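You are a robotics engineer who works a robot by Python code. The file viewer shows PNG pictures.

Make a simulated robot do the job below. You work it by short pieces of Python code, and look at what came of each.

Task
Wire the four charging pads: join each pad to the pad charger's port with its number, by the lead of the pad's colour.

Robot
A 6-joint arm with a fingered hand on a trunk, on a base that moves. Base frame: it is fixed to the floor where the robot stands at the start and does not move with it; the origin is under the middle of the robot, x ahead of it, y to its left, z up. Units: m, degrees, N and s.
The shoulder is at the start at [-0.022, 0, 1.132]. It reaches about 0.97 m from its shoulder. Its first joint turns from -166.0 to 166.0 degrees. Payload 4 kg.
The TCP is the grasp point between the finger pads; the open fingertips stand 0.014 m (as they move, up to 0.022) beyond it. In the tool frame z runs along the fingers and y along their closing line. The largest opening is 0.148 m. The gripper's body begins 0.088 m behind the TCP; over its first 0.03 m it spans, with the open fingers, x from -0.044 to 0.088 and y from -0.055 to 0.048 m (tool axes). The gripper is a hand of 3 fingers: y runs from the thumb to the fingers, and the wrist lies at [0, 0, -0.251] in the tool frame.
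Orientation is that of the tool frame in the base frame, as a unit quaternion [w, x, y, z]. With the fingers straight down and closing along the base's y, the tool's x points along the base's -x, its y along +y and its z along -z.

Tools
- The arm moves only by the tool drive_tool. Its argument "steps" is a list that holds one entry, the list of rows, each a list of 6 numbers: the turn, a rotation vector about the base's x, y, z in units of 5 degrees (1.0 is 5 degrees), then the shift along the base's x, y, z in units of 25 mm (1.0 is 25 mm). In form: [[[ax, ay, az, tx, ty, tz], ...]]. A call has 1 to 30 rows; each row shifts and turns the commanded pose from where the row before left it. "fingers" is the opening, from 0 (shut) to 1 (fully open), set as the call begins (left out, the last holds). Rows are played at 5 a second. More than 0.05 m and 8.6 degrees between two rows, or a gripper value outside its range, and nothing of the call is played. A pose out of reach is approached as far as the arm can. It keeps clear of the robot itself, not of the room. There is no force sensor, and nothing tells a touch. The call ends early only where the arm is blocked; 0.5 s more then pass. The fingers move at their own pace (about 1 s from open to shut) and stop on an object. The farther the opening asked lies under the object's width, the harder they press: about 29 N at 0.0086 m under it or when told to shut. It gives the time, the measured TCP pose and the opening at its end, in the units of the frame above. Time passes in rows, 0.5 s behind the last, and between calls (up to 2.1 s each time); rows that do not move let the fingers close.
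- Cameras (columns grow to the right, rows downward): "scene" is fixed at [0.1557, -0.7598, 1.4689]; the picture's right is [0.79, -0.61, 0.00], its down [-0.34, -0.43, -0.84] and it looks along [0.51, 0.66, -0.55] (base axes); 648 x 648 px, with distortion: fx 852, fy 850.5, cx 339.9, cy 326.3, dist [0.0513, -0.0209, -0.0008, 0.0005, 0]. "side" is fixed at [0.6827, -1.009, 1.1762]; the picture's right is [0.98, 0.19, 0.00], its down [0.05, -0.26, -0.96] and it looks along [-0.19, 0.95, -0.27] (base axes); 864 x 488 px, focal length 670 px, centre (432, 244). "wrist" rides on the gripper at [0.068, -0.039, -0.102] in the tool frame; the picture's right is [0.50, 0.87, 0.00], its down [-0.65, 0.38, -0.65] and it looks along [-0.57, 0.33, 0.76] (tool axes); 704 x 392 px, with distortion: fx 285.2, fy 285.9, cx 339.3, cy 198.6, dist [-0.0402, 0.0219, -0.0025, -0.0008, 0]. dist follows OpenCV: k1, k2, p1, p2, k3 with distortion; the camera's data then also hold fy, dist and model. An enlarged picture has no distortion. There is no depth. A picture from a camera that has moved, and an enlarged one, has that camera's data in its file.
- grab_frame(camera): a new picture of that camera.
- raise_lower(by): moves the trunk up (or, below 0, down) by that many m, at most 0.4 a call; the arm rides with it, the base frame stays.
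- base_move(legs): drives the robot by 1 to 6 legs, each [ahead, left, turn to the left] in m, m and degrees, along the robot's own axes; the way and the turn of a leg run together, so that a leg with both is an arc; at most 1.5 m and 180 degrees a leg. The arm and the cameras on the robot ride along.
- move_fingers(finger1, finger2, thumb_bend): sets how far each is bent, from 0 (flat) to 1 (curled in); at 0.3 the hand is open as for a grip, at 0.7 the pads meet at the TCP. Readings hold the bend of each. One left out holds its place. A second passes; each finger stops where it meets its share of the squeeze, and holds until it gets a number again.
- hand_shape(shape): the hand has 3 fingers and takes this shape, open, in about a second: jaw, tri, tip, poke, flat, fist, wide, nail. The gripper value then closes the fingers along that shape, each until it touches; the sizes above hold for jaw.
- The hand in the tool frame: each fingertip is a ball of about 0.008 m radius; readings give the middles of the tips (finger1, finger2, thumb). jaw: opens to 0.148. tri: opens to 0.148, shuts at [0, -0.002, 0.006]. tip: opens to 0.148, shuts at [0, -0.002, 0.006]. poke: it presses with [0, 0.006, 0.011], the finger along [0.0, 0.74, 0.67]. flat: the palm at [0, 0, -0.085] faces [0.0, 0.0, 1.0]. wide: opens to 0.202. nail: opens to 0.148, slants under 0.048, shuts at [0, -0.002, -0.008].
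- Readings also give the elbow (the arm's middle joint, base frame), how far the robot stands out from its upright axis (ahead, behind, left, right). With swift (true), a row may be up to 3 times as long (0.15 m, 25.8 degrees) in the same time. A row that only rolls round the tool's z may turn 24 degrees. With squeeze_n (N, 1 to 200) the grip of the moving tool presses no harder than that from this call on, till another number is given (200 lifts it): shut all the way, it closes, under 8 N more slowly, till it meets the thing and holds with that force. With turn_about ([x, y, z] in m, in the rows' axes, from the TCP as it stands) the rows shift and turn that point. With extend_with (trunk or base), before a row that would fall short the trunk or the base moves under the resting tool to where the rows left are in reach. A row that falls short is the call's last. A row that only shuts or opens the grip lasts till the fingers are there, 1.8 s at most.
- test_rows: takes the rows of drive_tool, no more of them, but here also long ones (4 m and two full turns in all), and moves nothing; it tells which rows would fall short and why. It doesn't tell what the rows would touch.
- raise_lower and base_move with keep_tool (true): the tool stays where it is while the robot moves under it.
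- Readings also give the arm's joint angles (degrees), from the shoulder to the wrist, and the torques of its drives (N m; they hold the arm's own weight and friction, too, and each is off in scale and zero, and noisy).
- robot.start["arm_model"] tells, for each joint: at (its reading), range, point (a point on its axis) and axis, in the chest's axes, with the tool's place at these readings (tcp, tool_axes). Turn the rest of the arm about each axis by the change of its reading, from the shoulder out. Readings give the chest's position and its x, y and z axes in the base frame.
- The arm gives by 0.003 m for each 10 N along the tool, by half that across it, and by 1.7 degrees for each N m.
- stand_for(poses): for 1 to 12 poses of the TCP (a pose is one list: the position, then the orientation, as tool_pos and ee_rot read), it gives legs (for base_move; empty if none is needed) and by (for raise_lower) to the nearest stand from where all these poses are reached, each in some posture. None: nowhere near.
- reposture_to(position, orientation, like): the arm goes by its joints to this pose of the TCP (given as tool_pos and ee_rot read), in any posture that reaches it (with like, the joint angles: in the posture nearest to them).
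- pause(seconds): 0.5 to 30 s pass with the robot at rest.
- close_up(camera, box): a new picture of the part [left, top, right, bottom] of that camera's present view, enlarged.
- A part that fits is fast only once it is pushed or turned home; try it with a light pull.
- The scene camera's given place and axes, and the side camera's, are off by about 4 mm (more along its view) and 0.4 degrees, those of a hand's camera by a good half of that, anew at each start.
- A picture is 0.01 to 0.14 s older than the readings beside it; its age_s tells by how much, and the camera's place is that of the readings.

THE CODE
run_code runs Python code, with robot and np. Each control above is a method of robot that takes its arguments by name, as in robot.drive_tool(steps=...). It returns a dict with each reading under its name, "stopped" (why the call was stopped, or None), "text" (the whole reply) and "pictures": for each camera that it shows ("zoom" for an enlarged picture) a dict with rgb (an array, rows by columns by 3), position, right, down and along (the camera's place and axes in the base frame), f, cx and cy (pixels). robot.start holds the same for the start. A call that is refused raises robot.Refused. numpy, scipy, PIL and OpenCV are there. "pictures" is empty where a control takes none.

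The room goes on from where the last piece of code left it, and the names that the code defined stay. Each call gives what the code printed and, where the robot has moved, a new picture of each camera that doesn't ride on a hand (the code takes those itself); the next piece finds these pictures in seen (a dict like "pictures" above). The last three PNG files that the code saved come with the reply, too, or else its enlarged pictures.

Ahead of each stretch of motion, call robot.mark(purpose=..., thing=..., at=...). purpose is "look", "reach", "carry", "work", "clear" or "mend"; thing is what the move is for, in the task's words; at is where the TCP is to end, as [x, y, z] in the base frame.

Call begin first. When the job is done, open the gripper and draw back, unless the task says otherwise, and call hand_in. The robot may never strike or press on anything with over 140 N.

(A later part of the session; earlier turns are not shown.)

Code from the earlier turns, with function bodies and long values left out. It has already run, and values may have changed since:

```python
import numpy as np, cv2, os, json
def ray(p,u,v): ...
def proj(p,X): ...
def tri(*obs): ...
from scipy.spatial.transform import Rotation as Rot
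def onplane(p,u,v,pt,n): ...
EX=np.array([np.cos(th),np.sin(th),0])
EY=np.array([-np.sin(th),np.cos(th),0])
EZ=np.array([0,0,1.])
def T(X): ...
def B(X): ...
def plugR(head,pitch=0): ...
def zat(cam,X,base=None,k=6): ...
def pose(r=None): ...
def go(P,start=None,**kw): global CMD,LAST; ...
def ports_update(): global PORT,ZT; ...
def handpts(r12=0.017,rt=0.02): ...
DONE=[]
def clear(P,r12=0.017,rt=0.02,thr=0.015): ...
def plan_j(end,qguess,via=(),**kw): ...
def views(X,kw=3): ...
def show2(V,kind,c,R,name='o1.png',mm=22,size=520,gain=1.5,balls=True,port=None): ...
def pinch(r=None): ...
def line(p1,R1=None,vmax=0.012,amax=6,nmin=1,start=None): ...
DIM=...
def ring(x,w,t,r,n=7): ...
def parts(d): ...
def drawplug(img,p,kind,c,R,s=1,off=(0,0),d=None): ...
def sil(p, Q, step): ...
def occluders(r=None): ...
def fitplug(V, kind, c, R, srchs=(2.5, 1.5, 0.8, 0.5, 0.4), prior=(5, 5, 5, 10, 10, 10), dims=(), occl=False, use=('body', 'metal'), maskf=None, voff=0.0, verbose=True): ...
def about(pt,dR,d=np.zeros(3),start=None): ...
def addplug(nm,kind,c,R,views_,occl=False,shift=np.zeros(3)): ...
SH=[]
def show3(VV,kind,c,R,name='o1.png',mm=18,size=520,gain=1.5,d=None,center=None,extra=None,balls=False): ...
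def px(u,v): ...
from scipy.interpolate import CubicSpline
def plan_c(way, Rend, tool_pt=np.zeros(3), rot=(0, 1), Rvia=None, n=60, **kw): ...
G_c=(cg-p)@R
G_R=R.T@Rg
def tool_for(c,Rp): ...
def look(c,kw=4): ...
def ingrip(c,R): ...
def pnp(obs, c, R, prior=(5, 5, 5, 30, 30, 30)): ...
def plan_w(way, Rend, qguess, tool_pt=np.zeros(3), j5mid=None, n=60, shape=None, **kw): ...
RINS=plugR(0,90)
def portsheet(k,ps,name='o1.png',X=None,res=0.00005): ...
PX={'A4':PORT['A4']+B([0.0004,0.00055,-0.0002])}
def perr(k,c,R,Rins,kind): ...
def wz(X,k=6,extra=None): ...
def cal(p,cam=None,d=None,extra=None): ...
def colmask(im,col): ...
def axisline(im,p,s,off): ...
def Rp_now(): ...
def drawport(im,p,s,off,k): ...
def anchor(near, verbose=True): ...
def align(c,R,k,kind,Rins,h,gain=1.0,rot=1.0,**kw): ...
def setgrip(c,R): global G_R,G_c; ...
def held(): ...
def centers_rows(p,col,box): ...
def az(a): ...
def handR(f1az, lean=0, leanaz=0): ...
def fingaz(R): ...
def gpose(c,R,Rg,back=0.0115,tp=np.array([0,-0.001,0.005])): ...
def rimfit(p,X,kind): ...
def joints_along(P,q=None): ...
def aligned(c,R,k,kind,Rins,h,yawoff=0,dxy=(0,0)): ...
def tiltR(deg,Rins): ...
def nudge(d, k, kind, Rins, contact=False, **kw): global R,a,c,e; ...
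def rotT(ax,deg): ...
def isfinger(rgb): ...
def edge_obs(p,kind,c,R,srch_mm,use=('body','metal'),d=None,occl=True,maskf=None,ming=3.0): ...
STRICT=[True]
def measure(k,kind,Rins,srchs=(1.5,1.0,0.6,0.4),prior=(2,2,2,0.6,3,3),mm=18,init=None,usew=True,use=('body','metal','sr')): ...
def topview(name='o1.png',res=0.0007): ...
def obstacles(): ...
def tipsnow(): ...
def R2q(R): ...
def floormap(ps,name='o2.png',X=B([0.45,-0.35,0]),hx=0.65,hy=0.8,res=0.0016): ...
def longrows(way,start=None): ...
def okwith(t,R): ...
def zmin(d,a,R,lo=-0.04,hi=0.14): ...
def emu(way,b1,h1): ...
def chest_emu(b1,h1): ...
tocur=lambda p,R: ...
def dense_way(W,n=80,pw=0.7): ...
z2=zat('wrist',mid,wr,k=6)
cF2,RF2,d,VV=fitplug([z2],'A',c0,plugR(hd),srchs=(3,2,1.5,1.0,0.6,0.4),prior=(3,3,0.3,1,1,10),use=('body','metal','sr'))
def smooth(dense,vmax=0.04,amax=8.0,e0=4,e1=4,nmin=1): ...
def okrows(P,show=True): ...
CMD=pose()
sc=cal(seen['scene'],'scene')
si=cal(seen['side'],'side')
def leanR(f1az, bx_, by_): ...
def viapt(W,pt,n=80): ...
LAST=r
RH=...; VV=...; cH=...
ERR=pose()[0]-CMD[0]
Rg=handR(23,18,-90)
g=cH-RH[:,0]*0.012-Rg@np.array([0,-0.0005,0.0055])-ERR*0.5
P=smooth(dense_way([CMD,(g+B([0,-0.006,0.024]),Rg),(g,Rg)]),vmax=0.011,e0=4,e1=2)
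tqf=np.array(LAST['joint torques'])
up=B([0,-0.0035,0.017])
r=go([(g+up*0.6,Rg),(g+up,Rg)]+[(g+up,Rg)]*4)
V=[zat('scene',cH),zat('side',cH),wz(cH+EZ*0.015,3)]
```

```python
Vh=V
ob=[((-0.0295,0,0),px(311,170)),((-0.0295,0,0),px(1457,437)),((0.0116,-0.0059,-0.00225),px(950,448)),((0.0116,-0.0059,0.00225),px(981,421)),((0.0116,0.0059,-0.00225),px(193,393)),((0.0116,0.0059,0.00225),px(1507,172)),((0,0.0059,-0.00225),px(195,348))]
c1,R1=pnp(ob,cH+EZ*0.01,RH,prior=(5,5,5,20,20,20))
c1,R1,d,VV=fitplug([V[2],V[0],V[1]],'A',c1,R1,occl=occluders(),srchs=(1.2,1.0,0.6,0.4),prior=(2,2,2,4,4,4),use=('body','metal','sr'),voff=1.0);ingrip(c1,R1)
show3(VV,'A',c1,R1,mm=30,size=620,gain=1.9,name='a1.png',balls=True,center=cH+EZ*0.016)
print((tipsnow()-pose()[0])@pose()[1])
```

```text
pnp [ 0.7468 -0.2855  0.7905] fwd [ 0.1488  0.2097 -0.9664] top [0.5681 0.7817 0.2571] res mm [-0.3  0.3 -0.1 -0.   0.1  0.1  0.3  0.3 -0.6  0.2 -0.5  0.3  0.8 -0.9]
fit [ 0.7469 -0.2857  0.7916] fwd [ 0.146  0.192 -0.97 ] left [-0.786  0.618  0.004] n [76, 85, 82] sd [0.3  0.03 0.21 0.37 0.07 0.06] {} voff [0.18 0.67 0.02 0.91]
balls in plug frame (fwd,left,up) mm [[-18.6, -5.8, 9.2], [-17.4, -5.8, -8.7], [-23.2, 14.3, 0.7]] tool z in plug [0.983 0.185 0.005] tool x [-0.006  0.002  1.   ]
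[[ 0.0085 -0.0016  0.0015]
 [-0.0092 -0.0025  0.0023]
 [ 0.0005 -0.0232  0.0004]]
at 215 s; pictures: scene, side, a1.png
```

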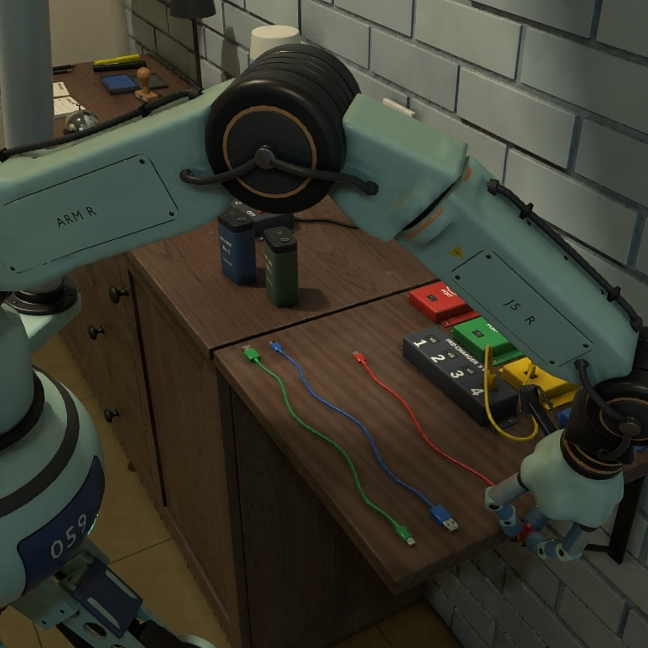

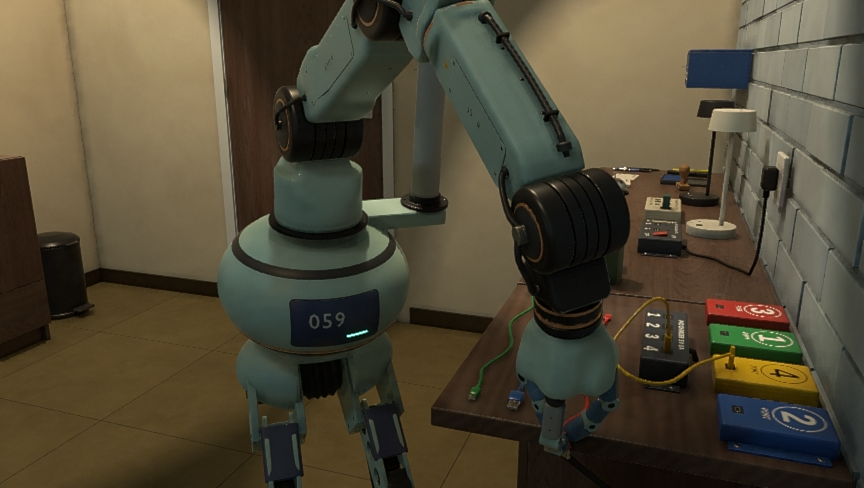

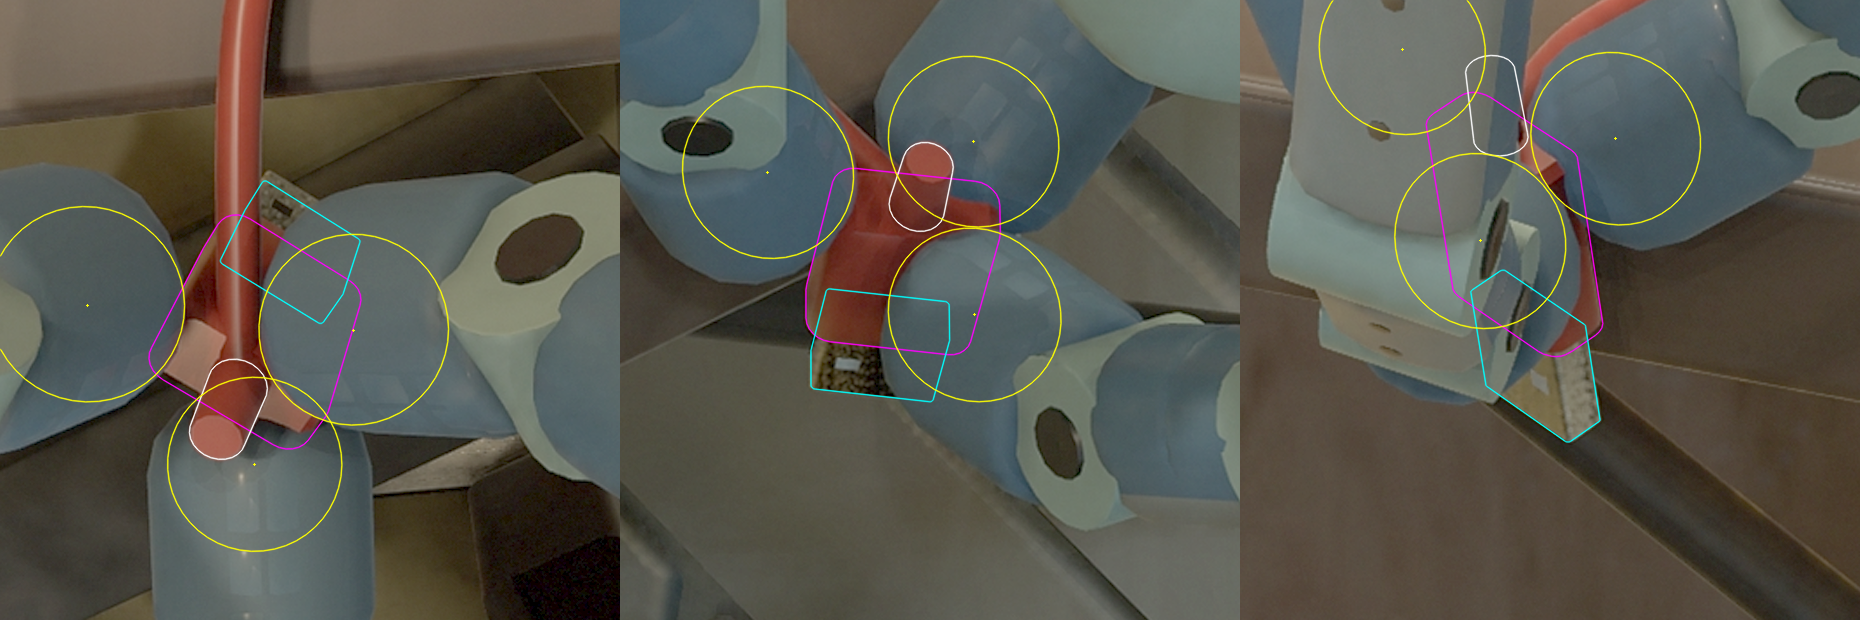

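```python
from scipy.optimize import minimize
def elastica(span,Lg,lC=0.15,h=0.054,L=0.353,n=36,pl=0.009):
    ds=L/n
    def shape(th):
        x=-span+np.r_[0,np.cumsum(np.cos(th))*ds];z=h+np.r_[0,np.cumsum(np.sin(th))*ds];return x,z
    def E(th):
        x,z=shape(th);e=Lg**3*np.sum(np.diff(th)**2)/(2*ds)+ds*np.sum((z[1:]+z[:-1])/2)+lC*(z[-1]+pl*np.sin(th[-1]))
        z0=np.interp(0,x,z);pen=np.minimum(z[x<0],0)
        return 100*(e+4000*(min(z0,0)**2+np.sum(pen**2)))
    th0=-np.linspace(0.1,0.5,n)*0.5
    s=minimize(E,th0,method='BFGS');x,z=shape(s.x);return x,z,s.x
for span in (0.27,0.25,0.232,0.21):
    for Lg in (0.09,0.11,0.136):
        x,z,th=elastica(span,Lg);a=-th[-1];m=np.array([x[-1]+0.005*np.cos(a),z[-1]-0.005*np.sin(a)])
        best=None
        for hp in range(30,120,2):
            zt=np.array([np.cos(np.radians(hp)),-np.sin(np.radians(hp))]);nn=np.array([zt[1],-zt[0]])
            Q=[m-zt*s_+nn*r_ for s_,r_ in ((0.044,0.058),(0.07,0.055),(0.094,0.05),(0.12,0.05),(0.142,0.05),(0.186,0.036),(0.257,0.06))]
            Q=np.array([a_*(1-t)+b_*t for a_,b_ in zip(Q[:-1],Q[1:]) for t in np.linspace(0,1,6)])
            if np.all((Q[:,0]>0.008)|(Q[:,1]>0.008)): best=hp;break
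        print(span,Lg,'pitch',round(np.degrees(a)),'grip at',m.round(3),'least hand pitch',best)
```

```text
0.27 0.09 pitch 56 grip at [ 0.053 -0.059] least hand pitch 106
0.27 0.11 pitch 45 grip at [ 0.064 -0.05 ] least hand pitch 94
0.27 0.136 pitch 33 grip at [ 0.072 -0.04 ] least hand pitch 84
0.25 0.09 pitch 68 grip at [ 0.053 -0.083] least hand pitch 106
0.25 0.11 pitch 56 grip at [ 0.067 -0.075] least hand pitch 90
0.25 0.136 pitch 43 grip at [ 0.08  -0.062] least hand pitch 76
0.232 0.09 pitch 74 grip at [ 0.052 -0.104] least hand pitch 106
0.232 0.11 pitch 64 grip at [ 0.068 -0.096] least hand pitch 88
0.232 0.136 pitch 51 grip at [ 0.084 -0.083] least hand pitch 76
0.21 0.09 pitch 80 grip at [ 0.049 -0.128] least hand pitch 110
0.21 0.11 pitch 71 grip at [ 0.067 -0.121] least hand pitch 90
0.21 0.136 pitch 59 grip at [ 0.087 -0.108] least hand pitch 78
at 215 s; pictures: none, as the robot has not moved
```

```python
def curve3d(pa,pb,ptsa,ptsb,n=200):
    # two polylines of the same cord, in order; match by dynamic programming on ray distance
    def dens(q):
        q=np.array(q,float);d=np.r_[0,np.cumsum(np.linalg.norm(np.diff(q,axis=0),axis=1))];return CubicSpline(d/d[-1],q)(np.linspace(0,1,n))
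    A_,B_=dens(ptsa),dens(ptsb)
    ra=np.array([ray(pa,*u) for u in A_]);rb=np.array([ray(pb,*u) for u in B_])
    if ra.ndim==3: ra=ra[:,1];rb=rb[:,1]
    oa,ob_=np.array(pa['position']),np.array(pb['position'])
    N=np.cross(ra[:,None],rb[None]);C=np.abs(N@(ob_-oa))/np.linalg.norm(N,axis=2)
    Dp=np.full((n,n),1e9);Dp[0,0]=C[0,0]
    for i in range(n):
        for j in range(n):
            if i or j: Dp[i,j]=C[i,j]+0.0002+min(Dp[i-1,j] if i else 1e9,Dp[i,j-1] if j else 1e9,Dp[i-1,j-1] if i and j else 1e9)
    i=j=n-1;M=[]
    while i or j:
        M.append((i,j));o=[(Dp[a,b],a,b) for a,b in ((i-1,j),(i,j-1),(i-1,j-1)) if a>=0 and b>=0];_,i,j=min(o)
    return np.array([tri((pa,*A_[i]),(pb,*B_[j]))[0] for i,j in M[::-1]])
YC=curve3d(sc,si,[(492,372),(490,355),(488,345),(487,360),(486,390),(490,415),(503,434),(520,439),(534,433),(535,420),(527,405),(523,392),(526,378),(530,371)],[(668,333),(668,315),(666,302),(658,298),(645,304),(627,322),(613,340),(611,352),(619,369),(637,379),(660,384),(678,380),(693,367),(712,358),(731,354)])
print(T(YC)[::12].round(3),np.linalg.norm(np.diff(YC[::6],axis=0),axis=1).sum())
```

```text
[[ 0.841 -0.103  0.858]
 [ 0.838 -0.102  0.873]
 [ 0.837 -0.096  0.892]
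 [ 0.823 -0.11   0.903]
 [ 0.809 -0.127  0.897]
 [ 0.8   -0.139  0.889]
 [ 0.792 -0.149  0.881]
 [ 0.785 -0.161  0.874]
 [ 0.781 -0.174  0.866]
 [ 0.781 -0.186  0.857]
 [ 0.788 -0.196  0.849]
 [ 0.801 -0.196  0.839]
 [ 0.816 -0.2    0.837]
 [ 0.832 -0.194  0.833]
 [ 0.848 -0.179  0.83 ]
 [ 0.859 -0.158  0.829]
 [ 0.868 -0.137  0.829]
 [ 0.88  -0.119  0.833]
 [ 0.897 -0.107  0.837]
 [ 0.912 -0.097  0.835]] 0.3576502617450307
at 215 s; pictures: none, as the robot has not moved
```

```python
CABLES={'yellow':YC}
def cclear(P,r12=0.011,rt=0.02):
    H,N=handpts(r12,rt);out={}
    for nm,C in CABLES.items():
        best=(9,)
        for n,(p,R) in enumerate(P):
            Q=p+H[:,:3]@R.T;D=np.linalg.norm(Q[:,None]-C[None,::3],axis=2)-H[:,3:4]-0.002;i=np.unravel_index(D.argmin(),D.shape)[0]
            if D.min()<best[0]: best=(D.min(),N[i],n)
        out[nm]=(round(best[0]*1000,1),)+best[1:]
    print('cords:',out)
setgrip(c1,R1);PINT=G_c-G_R[:,0]*0.021;print(PINT)
W=[(B([0.742,-0.283,0.865]),handR(25,15,-90)),(B([0.738,-0.17,1.01]),handR(42,10,-130)),(B([0.728,-0.06,1.135]),handR(62,12,180)),(B([0.705,-0.02,1.205]),handR(75,14,170))]
P=smooth(viapt(W,PINT),vmax=0.04,e0=3,e1=3);okrows(P);cclear(P)
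robot.mark(purpose='carry',thing='red lead: large plug to charger port 3, tail over the front edge',at=list(map(float,tool_for(PX['A3']+EZ*0.016,RINS)[0])))
g1=((c1-pose()[0])@pose()[1],pose()[1].T@R1)
go(P,fingers=0.0)
p,Rt=pose();c,R=p+Rt@g1[0],Rt@g1[1];V=[wz(c-R[:,0]*0.01,3),zat('scene',c),zat('side',c)]
show3(V,'A',c,R,mm=30,size=620,gain=1.9,name='a1.png',balls=True,center=c-R[:,0]*0.01)
```

```text
[-0.0001 -0.0077  0.0003]
16 joints min [-48. -10.  74.  -9.  56. -16.   0.] max [ -7.  47. 103.  13.  70. -12.   0.] step 6.0 every row is in reach
cords: {'yellow': (np.float64(76.6), 'f1tip', 3)}
t 218.8 T [ 0.7133 -0.0182  1.2075] err mm [ 1.1 -0.4  0.5] deg [ 0.04 -0.04  0.11] w 0.0271 [0.72, 0.71, 0.58] [[0.0077, -0.0025, 0.0033], [-0.0093, -0.0024, 0.0029], [-0.0002, -0.0233, 0.0015]] [-47.4, -9.8, 0.0, 99.8, -9.3, 69.6, -15.9]
at 219 s; pictures: scene, side, a1.png
```

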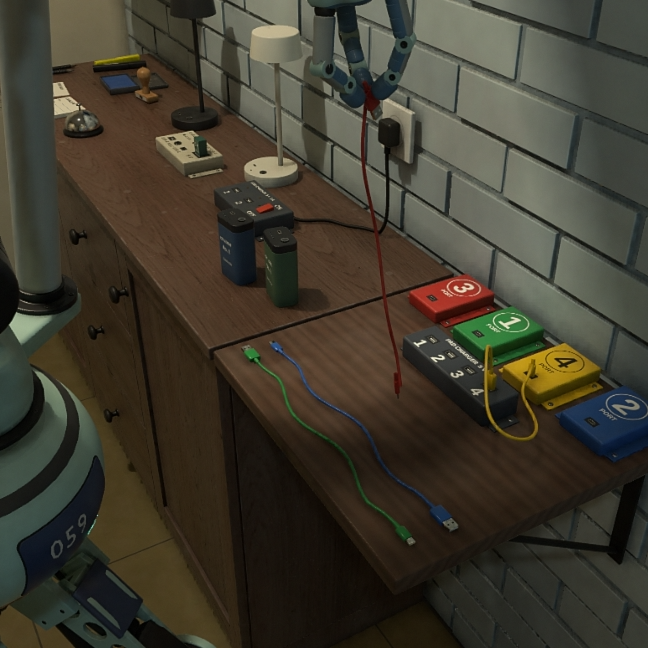

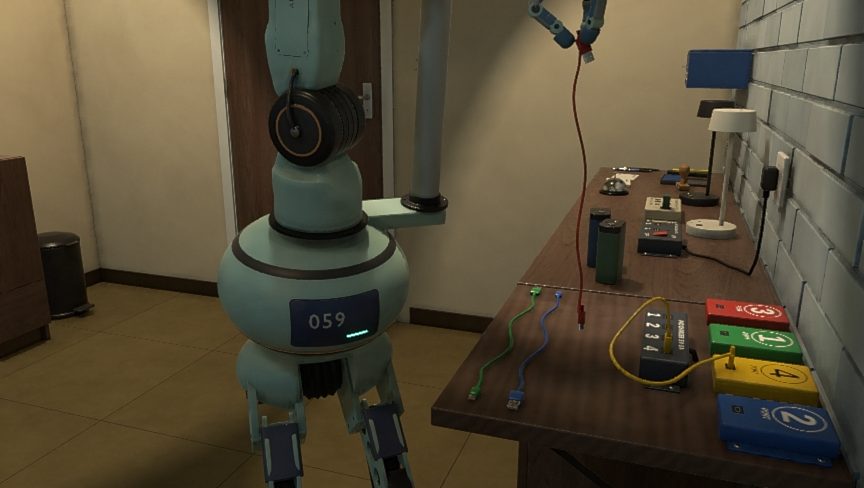

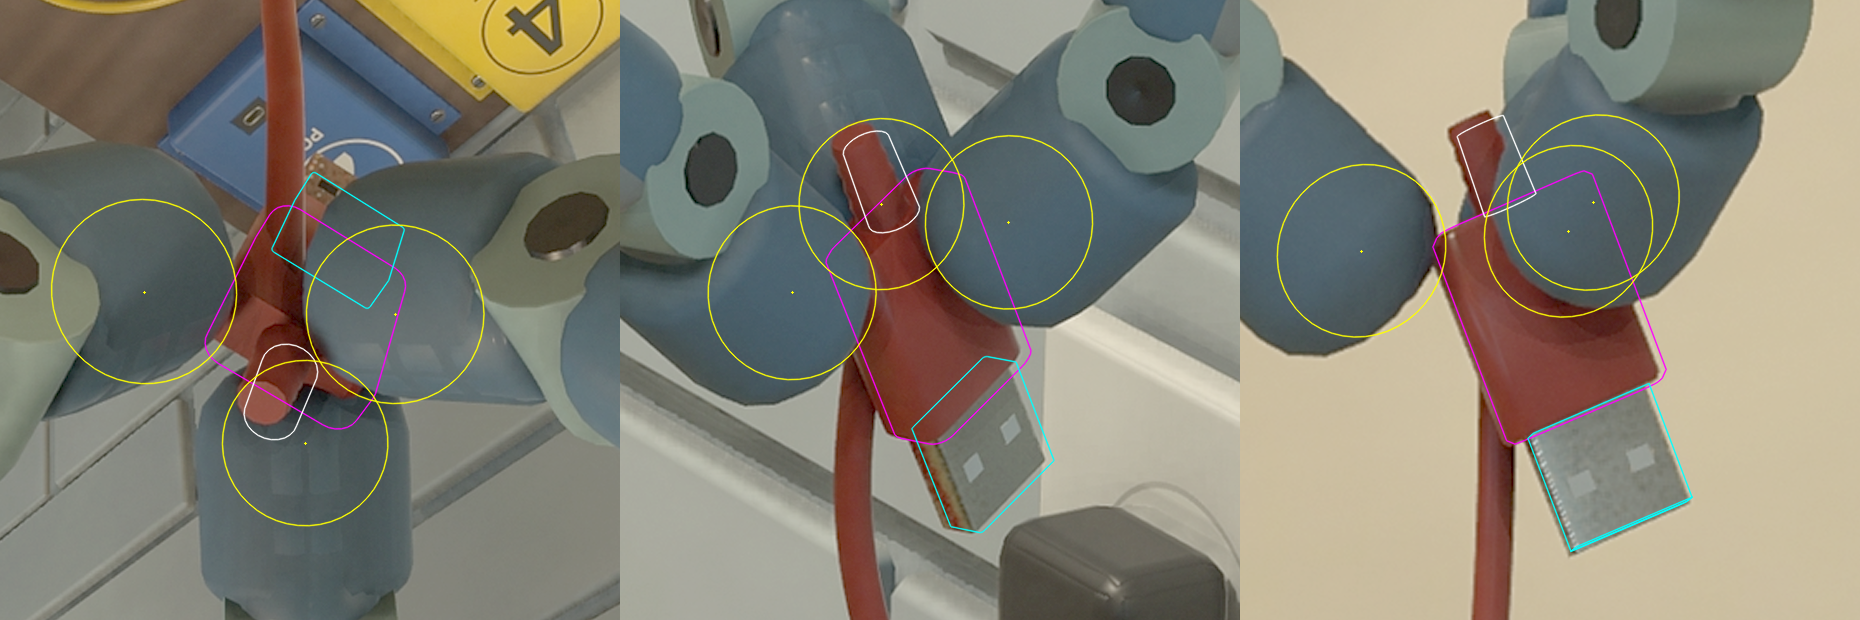

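```python
W=[(B([0.60,-0.09,1.205]),handR(88,8,170)),(B([0.535,-0.135,1.155]),handR(100,2,170)),(B([0.535,-0.14,1.075]),handR(108,0,0)),(B([0.59,-0.13,0.985]),handR(114,0,0)),(B([0.69,-0.105,0.925]),handR(115,0,0))]
P=smooth(viapt(W,PINT),vmax=0.03,e0=4,e1=3);okrows(P);cclear(P)
go(P)
```

```text
22 joints min [-47. -22. 100.  -9.  41. -82.   0.] max [-14.  14. 129.  -2.  77. -17.   0.] step 8.0 every row is in reach
cords: {'yellow': (np.float64(85.2), 'f2prox', 21)}
t 226.9 T [ 0.6946 -0.0985  0.9255] err mm [0.3 0.1 0.2] deg [ 0.28 -0.3  -0.08] w 0.0264 [0.72, 0.71, 0.59] [[0.0088, -0.0034, 0.0027], [-0.0093, -0.0024, 0.0029], [-0.0002, -0.0233, 0.0015]] [-29.8, 13.5, 0.0, 117.1, -6.6, 41.1, -69.5]
at 227 s; pictures: scene, side
```

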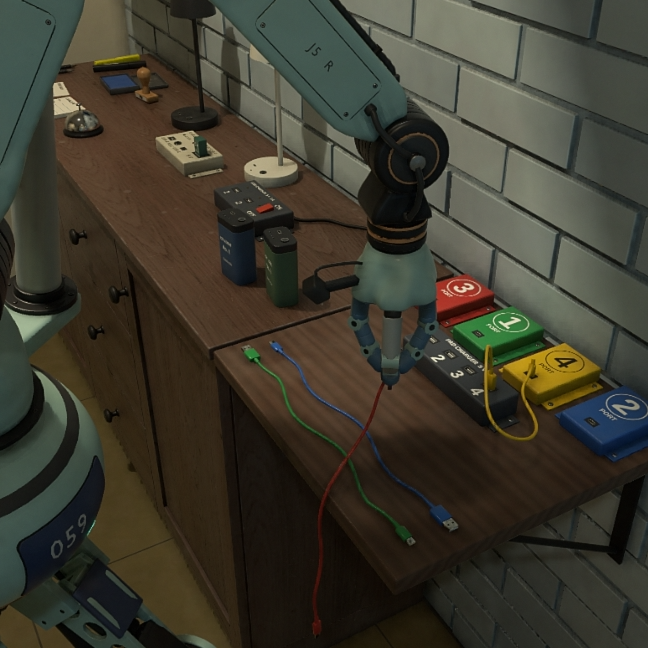

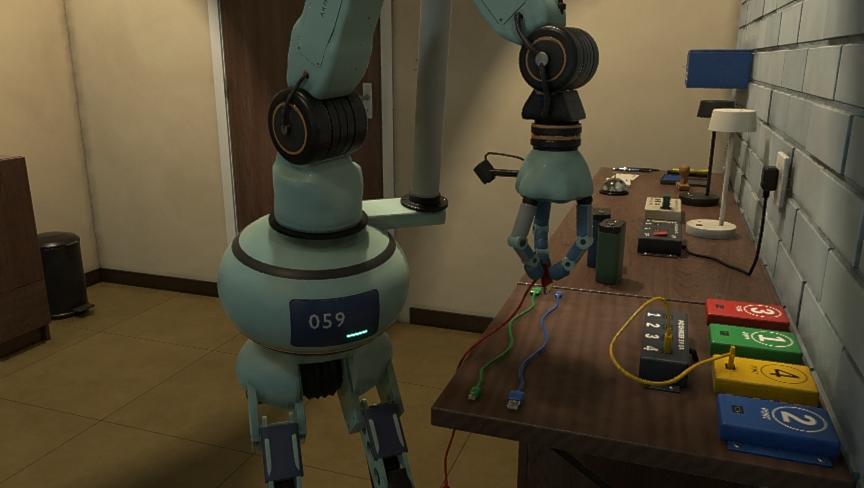

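```python
tp=tool_for(PX['A3']+EZ*0.0175,RINS);Rt=tp[1];print(fingaz(Rt),T(Rt[:,2]));pe=tp[0]+Rt@PINT
W=[(B([0.715,-0.09,0.935]),handR(72)),(B([0.76,-0.065,0.93]),handR(25,4,-90)),(B([0.82,-0.052,0.905]),handR(-22,9,-90)),(pe,Rt)]
P=smooth(viapt(W,PINT),vmax=0.022,amax=8.4,e0=1,e1=3);okrows(P);cclear(P);clear(P,0.010,0.023,thr=0.02)
cclear([tool_for(PX['A3'],RINS)],0.01,0.023);clear([tool_for(PX['A3'],RINS)],0.010,0.023,thr=0.02)
go(P)
c,R=held();V=look(c+R[:,0]*0.002);show3(V,'A',c,R,mm=28,size=620,center=c+R[:,0]*0.002,gain=1.8,extra=lambda im,p,s,off:drawport(im,p,s,off,'A3'))
```

```text
[-30, -151, 90] [ 0.0063  0.1875 -0.9822]
21 joints min [-35.  14.  87.  -8.  42. -65.   0.] max [-30.  37. 117.   7.  52.  69.   0.] step 9.0 every row is in reach
cords: {'yellow': (np.float64(12.8), 'f2mid', 20)}
clear: {'plugA4/f1tip': (15.5, 20), 'plugA4/f2tip': (15.4, 20), 'srA4/f1tip': (17.4, 20), 'srA4/f1mid': (18.6, 20), 'srA4/f2mid': (18.2, 20), 'srA4/f2tip': (17.1, 20)}
cords: {'yellow': (np.float64(9.4), 'f2prox', 0)}
clear: {'charger/f1mid': (18.2, 0), 'charger/f1tip': (4.8, 0), 'charger/f2mid': (18.0, 0), 'charger/f2tip': (4.7, 0), 'charger/thtip': (10.0, 0), 'plugA4/f1mid': (11.2, 0), 'plugA4/f1tip': (11.0, 0), 'plugA4/f2mid': (10.7, 0), 'plugA4/f2tip': (10.6, 0), 'srA4/f1mid': (15.1, 0), 'srA4/f1tip': (15.1, 0), 'srA4/f2mid': (14.8, 0), 'srA4/f2tip': (14.8, 0)}
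t 231.7 T [ 0.8425 -0.0692  0.872 ] err mm [ 0.7 -1.5  0.8] deg [-0.32  0.05  0.19] w 0.0122 [0.71, 0.7, 0.62] [[0.0078, -0.0063, 0.006], [-0.009, -0.0039, 0.0071], [-0.0002, -0.0173, 0.0018]] [-33.1, 36.6, 0.0, 86.7, 6.3, 51.5, 69.7]
at 232 s; pictures: scene, side, o1.png
```

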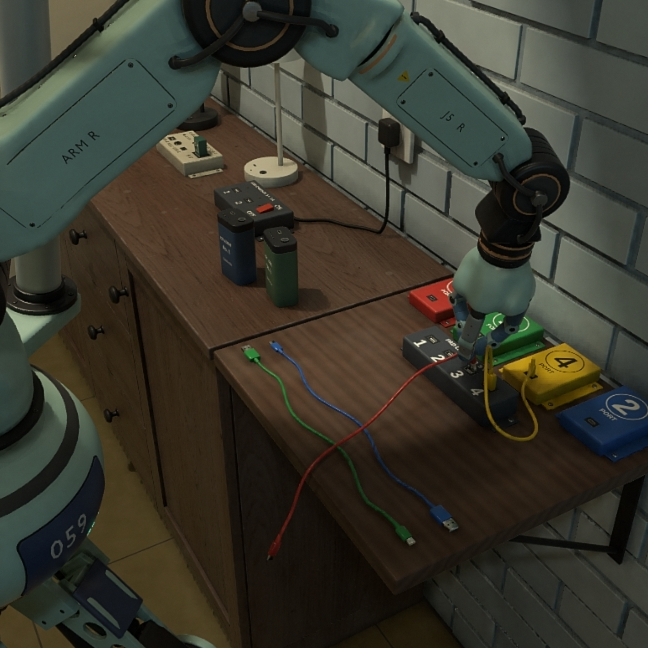

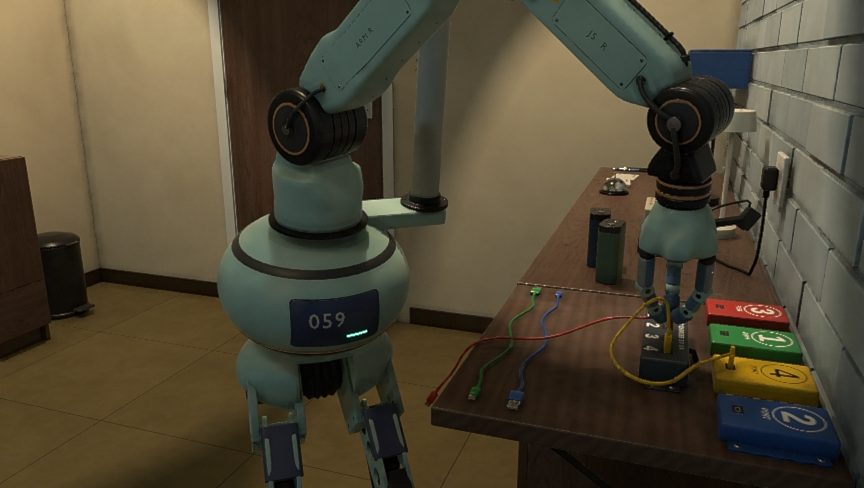

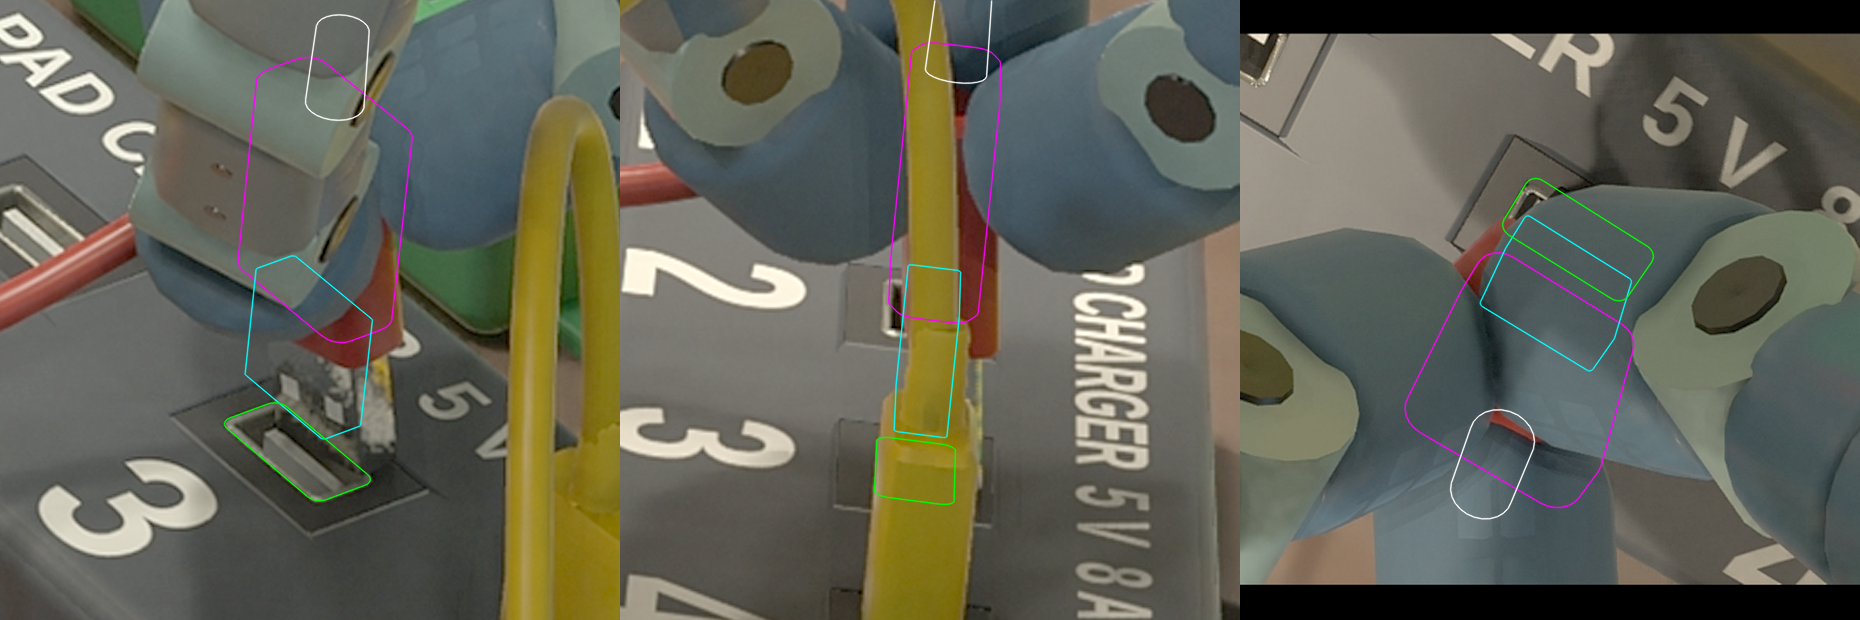

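```python
Vp=V
show3(V[:2],None,c,R,mm=14,size=900,center=PX['A3']+EZ*0.009+EX*0.002,gain=2.0,name='a1.png',extra=lambda im,p,s,off:drawport(im,p,s,off,'A3'))
print((tipsnow()-pose()[0])@pose()[1])
```

```text
[[ 0.0082 -0.0064  0.0073]
 [-0.0088 -0.005   0.007 ]
 [ 0.0005 -0.0184  0.0034]]
at 233 s; pictures: scene, side, a1.png
```

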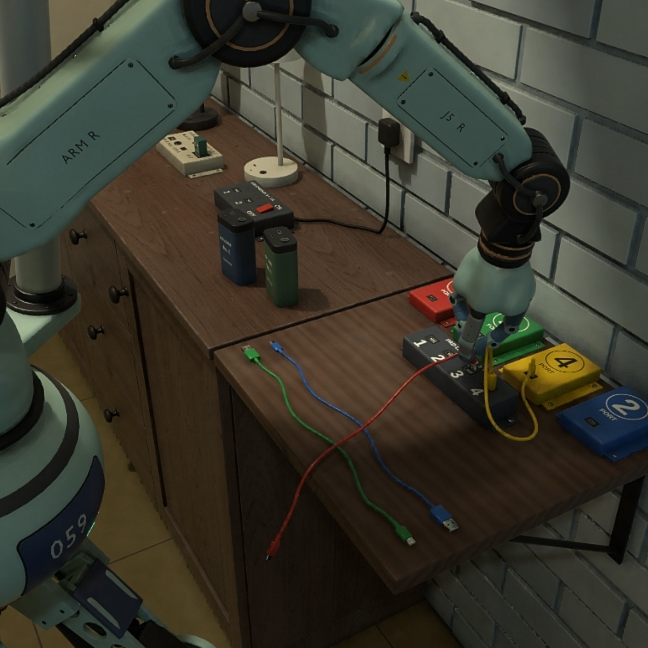

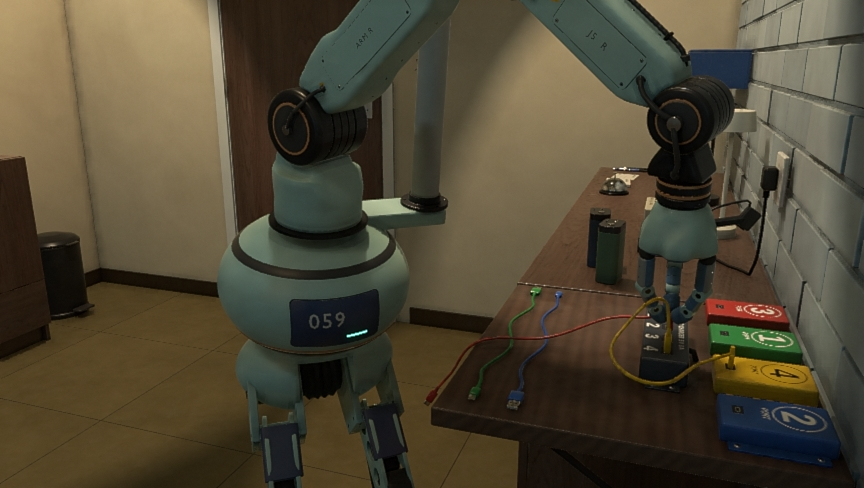

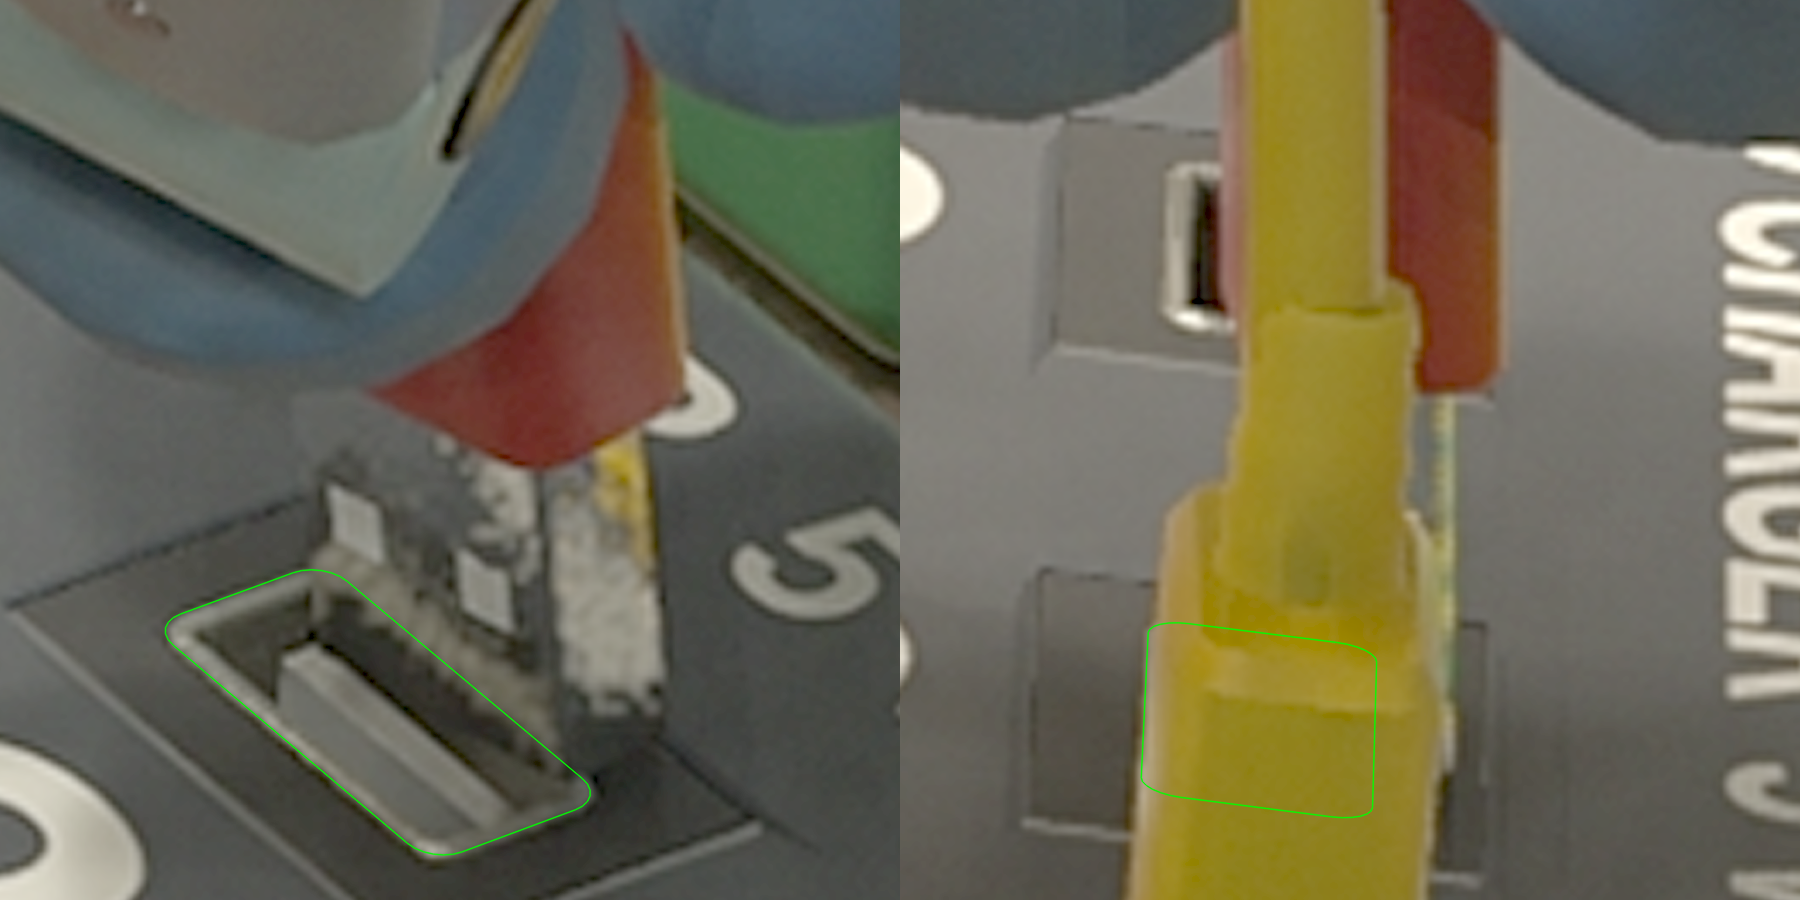

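```python
SHp=list(SH)
o_sc=[px(565,775),px(665,735),px(357,525),px(485,592),px(1455,770),px(1455,400)]
show3([z2],None,cF2,RF2,mm=30,size=700,gain=1.8,name='tmp.png')
HOLE=[(onplane(*px(u,v),cF2+RF2[:,2]*0.00225,RF2[:,2])-cF2)@RF2 for u,v in ((271,448),(338,484))];print(np.round(np.array(HOLE)*1000,2))
hf=np.mean([h[0] for h in HOLE]);hl=np.mean([abs(h[1]) for h in HOLE])
ob=[((0.0116,-0.0058,-0.0022),o_sc[0]),((0.0116,-0.0058,0.0022),o_sc[1]),((hf,hl,-0.00225),o_sc[2]),((hf,-hl,-0.00225),o_sc[3]),((0.0116,-0.0058,0.00225),o_sc[4])]
c0,R0_=pnp(ob,PX['A3']+EZ*0.013+EX*0.002,RINS,prior=(2,2,2,10,10,10))
def extra_occ():
    o=[]
    for k in DONE:
        if k[0]=='A':
            for dy in (-0.004,0,0.004):
                for z in np.arange(0.003,0.0195,0.003): o.append(np.r_[PX[k]+EY*dy+EZ*z,0.0046])
            for z in (0.023,0.026,0.029): o.append(np.r_[PX[k]+EZ*z,0.0032])
            for z in np.arange(0.03,0.055,0.002): o.append(np.r_[PX[k]+EZ*z-EX*(z-0.03)*0.1,0.0028])
    return np.array(o)
occ=np.r_[occluders(),extra_occ()]
c1,R1,d,VV=fitplug(Vp[:2],'A',c0,R0_,occl=occ,srchs=(0.8,0.6,0.4),prior=(1,1,1,3,3,3),use=('body','metal'));ingrip(c1,R1);e,a=perr('A3',c1,R1,RINS,'A')
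def holes(c,R):
    def f(im,p,s,off):
        for sg in (1,-1):
            u=(proj(p,c+R@np.array([hf,sg*hl,-0.00225]))[0]-off)*s;cv2.circle(im,(int(u[0]),int(u[1])),4,(255,0,0),1)
    return f
show3(Vp[:2],'A',c1,R1,mm=14,size=900,center=PX['A3']+EZ*0.009+EX*0.002,gain=2.0,name='a1.png',extra=lambda im,p,s,off:(drawport(im,p,s,off,'A3'),holes(c1,R1)(im,p,s,off)))
```

```text
[[ 5.92 -3.2   2.25]
 [ 5.94  2.84  2.25]]
pnp [ 0.844  -0.0599  0.8462] fwd [ 0.0531 -0.1668 -0.9846] top [0.996  0.0802 0.0401] res mm [-0.1  0.1  0.1 -0.2  0.  -0.   0.1 -0.  -0.1  0.1]
fit [ 0.8435 -0.0601  0.8463] fwd [ 0.093 -0.169 -0.981] left [-0.054  0.983 -0.174] n [105, 55] sd [0.04 0.04 0.02 0.15 0.14 0.24] {} voff [ 0. -0.]
balls in plug frame (fwd,left,up) mm [[-19.7, -5.8, 8.3], [-19.3, -6.8, -8.7], [-28.1, 3.4, 1.5]] tool z in plug [ 0.935  0.35  -0.064] tool x [ 0.088 -0.054  0.995]
tip minus port mm [ 2.96 -1.96  1.  ] turn off deg [-9.9 -5.1  3.5]
at 233 s; pictures: tmp.png, a1.png
```

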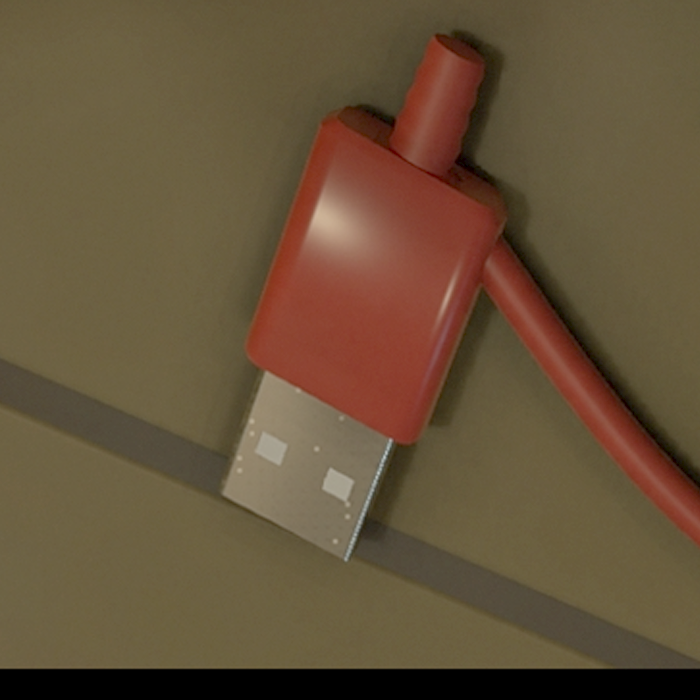

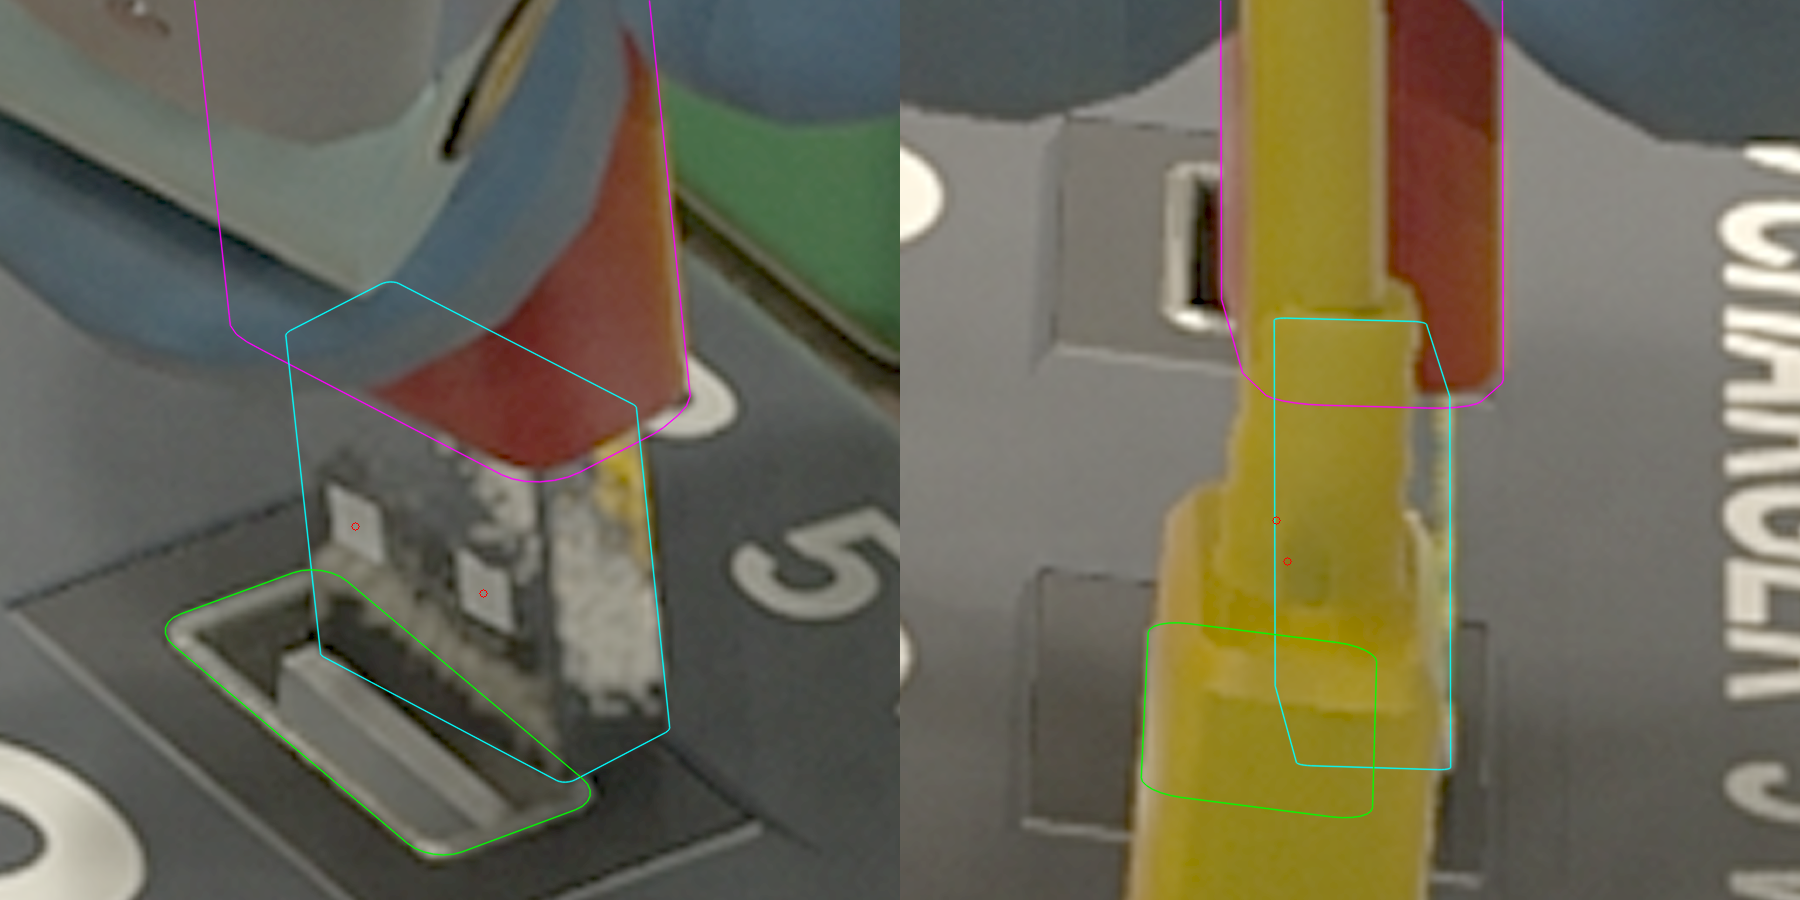

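```python
def Rtab(v): return Rot.from_rotvec(B(np.array(v,float)),degrees=True).as_matrix()
def alignto(c,R,k,kind,Rins,h,tilt=(0,0,0),dxy=(0,0)):
    tip=c+R[:,0]*DIM[kind]['ml'];dR=Rtab(tilt)@Rins@R.T;d=PX[k]+EZ*h-tip+B([dxy[0],dxy[1],0])
    out=[]
    for a_,b_ in ((0.0,1.0),(0.5,1.0),(1,1)):
        out.append(about(tip,Rot.from_rotvec(Rot.from_matrix(dR).as_rotvec()*a_).as_matrix(),d*a_+EZ*(0.0012*(1-a_))))
    return out,(tip+d-dR@R[:,0]*DIM[kind]['ml'],dR@R)
def meas2(k,kind,Rins,init,srchs=(1.5,1.0,0.6,0.4),prior=(1.5,1.5,1.5,3,3,3),mm=14,wrist=False,size=800):
    c,R=init;X=PX[k]+EZ*0.008
    V=[zat('scene',X),zat('side',X)]
    if wrist: V.append(wz(X,4,anchor(PX[k],verbose=False)))
    occ=np.r_[occluders(),extra_occ()]
    c1,R1,d,VV=fitplug(V,kind,c,R,occl=occ,srchs=srchs,prior=prior,use=('body','metal'),maskf=lambda X:X[2]>PX[k][2]+0.0008);ingrip(c1,R1);e,a=perr(k,c1,R1,Rins,kind)
    show3(V,kind,c1,R1,mm=mm,size=size if len(V)==2 else 620,center=X,gain=2.0,name='a1.png',extra=lambda im,p,s,off:(drawport(im,p,s,off,k),holes(c1,R1)(im,p,s,off) if kind=='A' else None))
    global VM;VM=V
    return c1,R1,e,a
P,pred=alignto(c1,R1,'A3','A',RINS,0.0018,tilt=(-3.5,0,0));cclear(P,0.01,0.018)
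robot.mark(purpose='work',thing='red lead: large plug into charger port 3',at=list(map(float,P[-1][0]-EZ*0.013)))
go(P);tqf=np.array(LAST['joint torques'])
c,R,e,a=meas2('A3','A',RINS,pred)
```

```text
cords: {'yellow': (np.float64(10.7), 'f2prox', 2)}
t 233.7 T [ 0.8424 -0.0705  0.8719] err mm [ 1.1 -0.8  0.6] deg [-0.53 -0.01 -0.17] w 0.0085 [0.71, 0.7, 0.63] [[0.0081, -0.0065, 0.0065], [-0.009, -0.0039, 0.0071], [0.0, -0.0178, 0.0029]] [-30.8, 40.3, 0.0, 80.3, 11.5, 60.5, 69.6]
fit [ 0.8413 -0.0589  0.846 ] fwd [-0.032 -0.115 -0.993] left [-0.001  0.993 -0.115] n [90, 44] sd [0.05 0.05 0.04 0.36 0.25 0.31] {} voff [ 0. -0.]
balls in plug frame (fwd,left,up) mm [[-20.5, -6.5, 8.7], [-19.9, -7.7, -8.6], [-28.7, 2.9, 1.6]] tool z in plug [ 0.917  0.397 -0.031] tool x [ 0.058 -0.058  0.997]
tip minus port mm [-0.7  -0.09  0.66] turn off deg [-6.6  1.9 -0. ]
at 234 s; pictures: scene, side, a1.png
```

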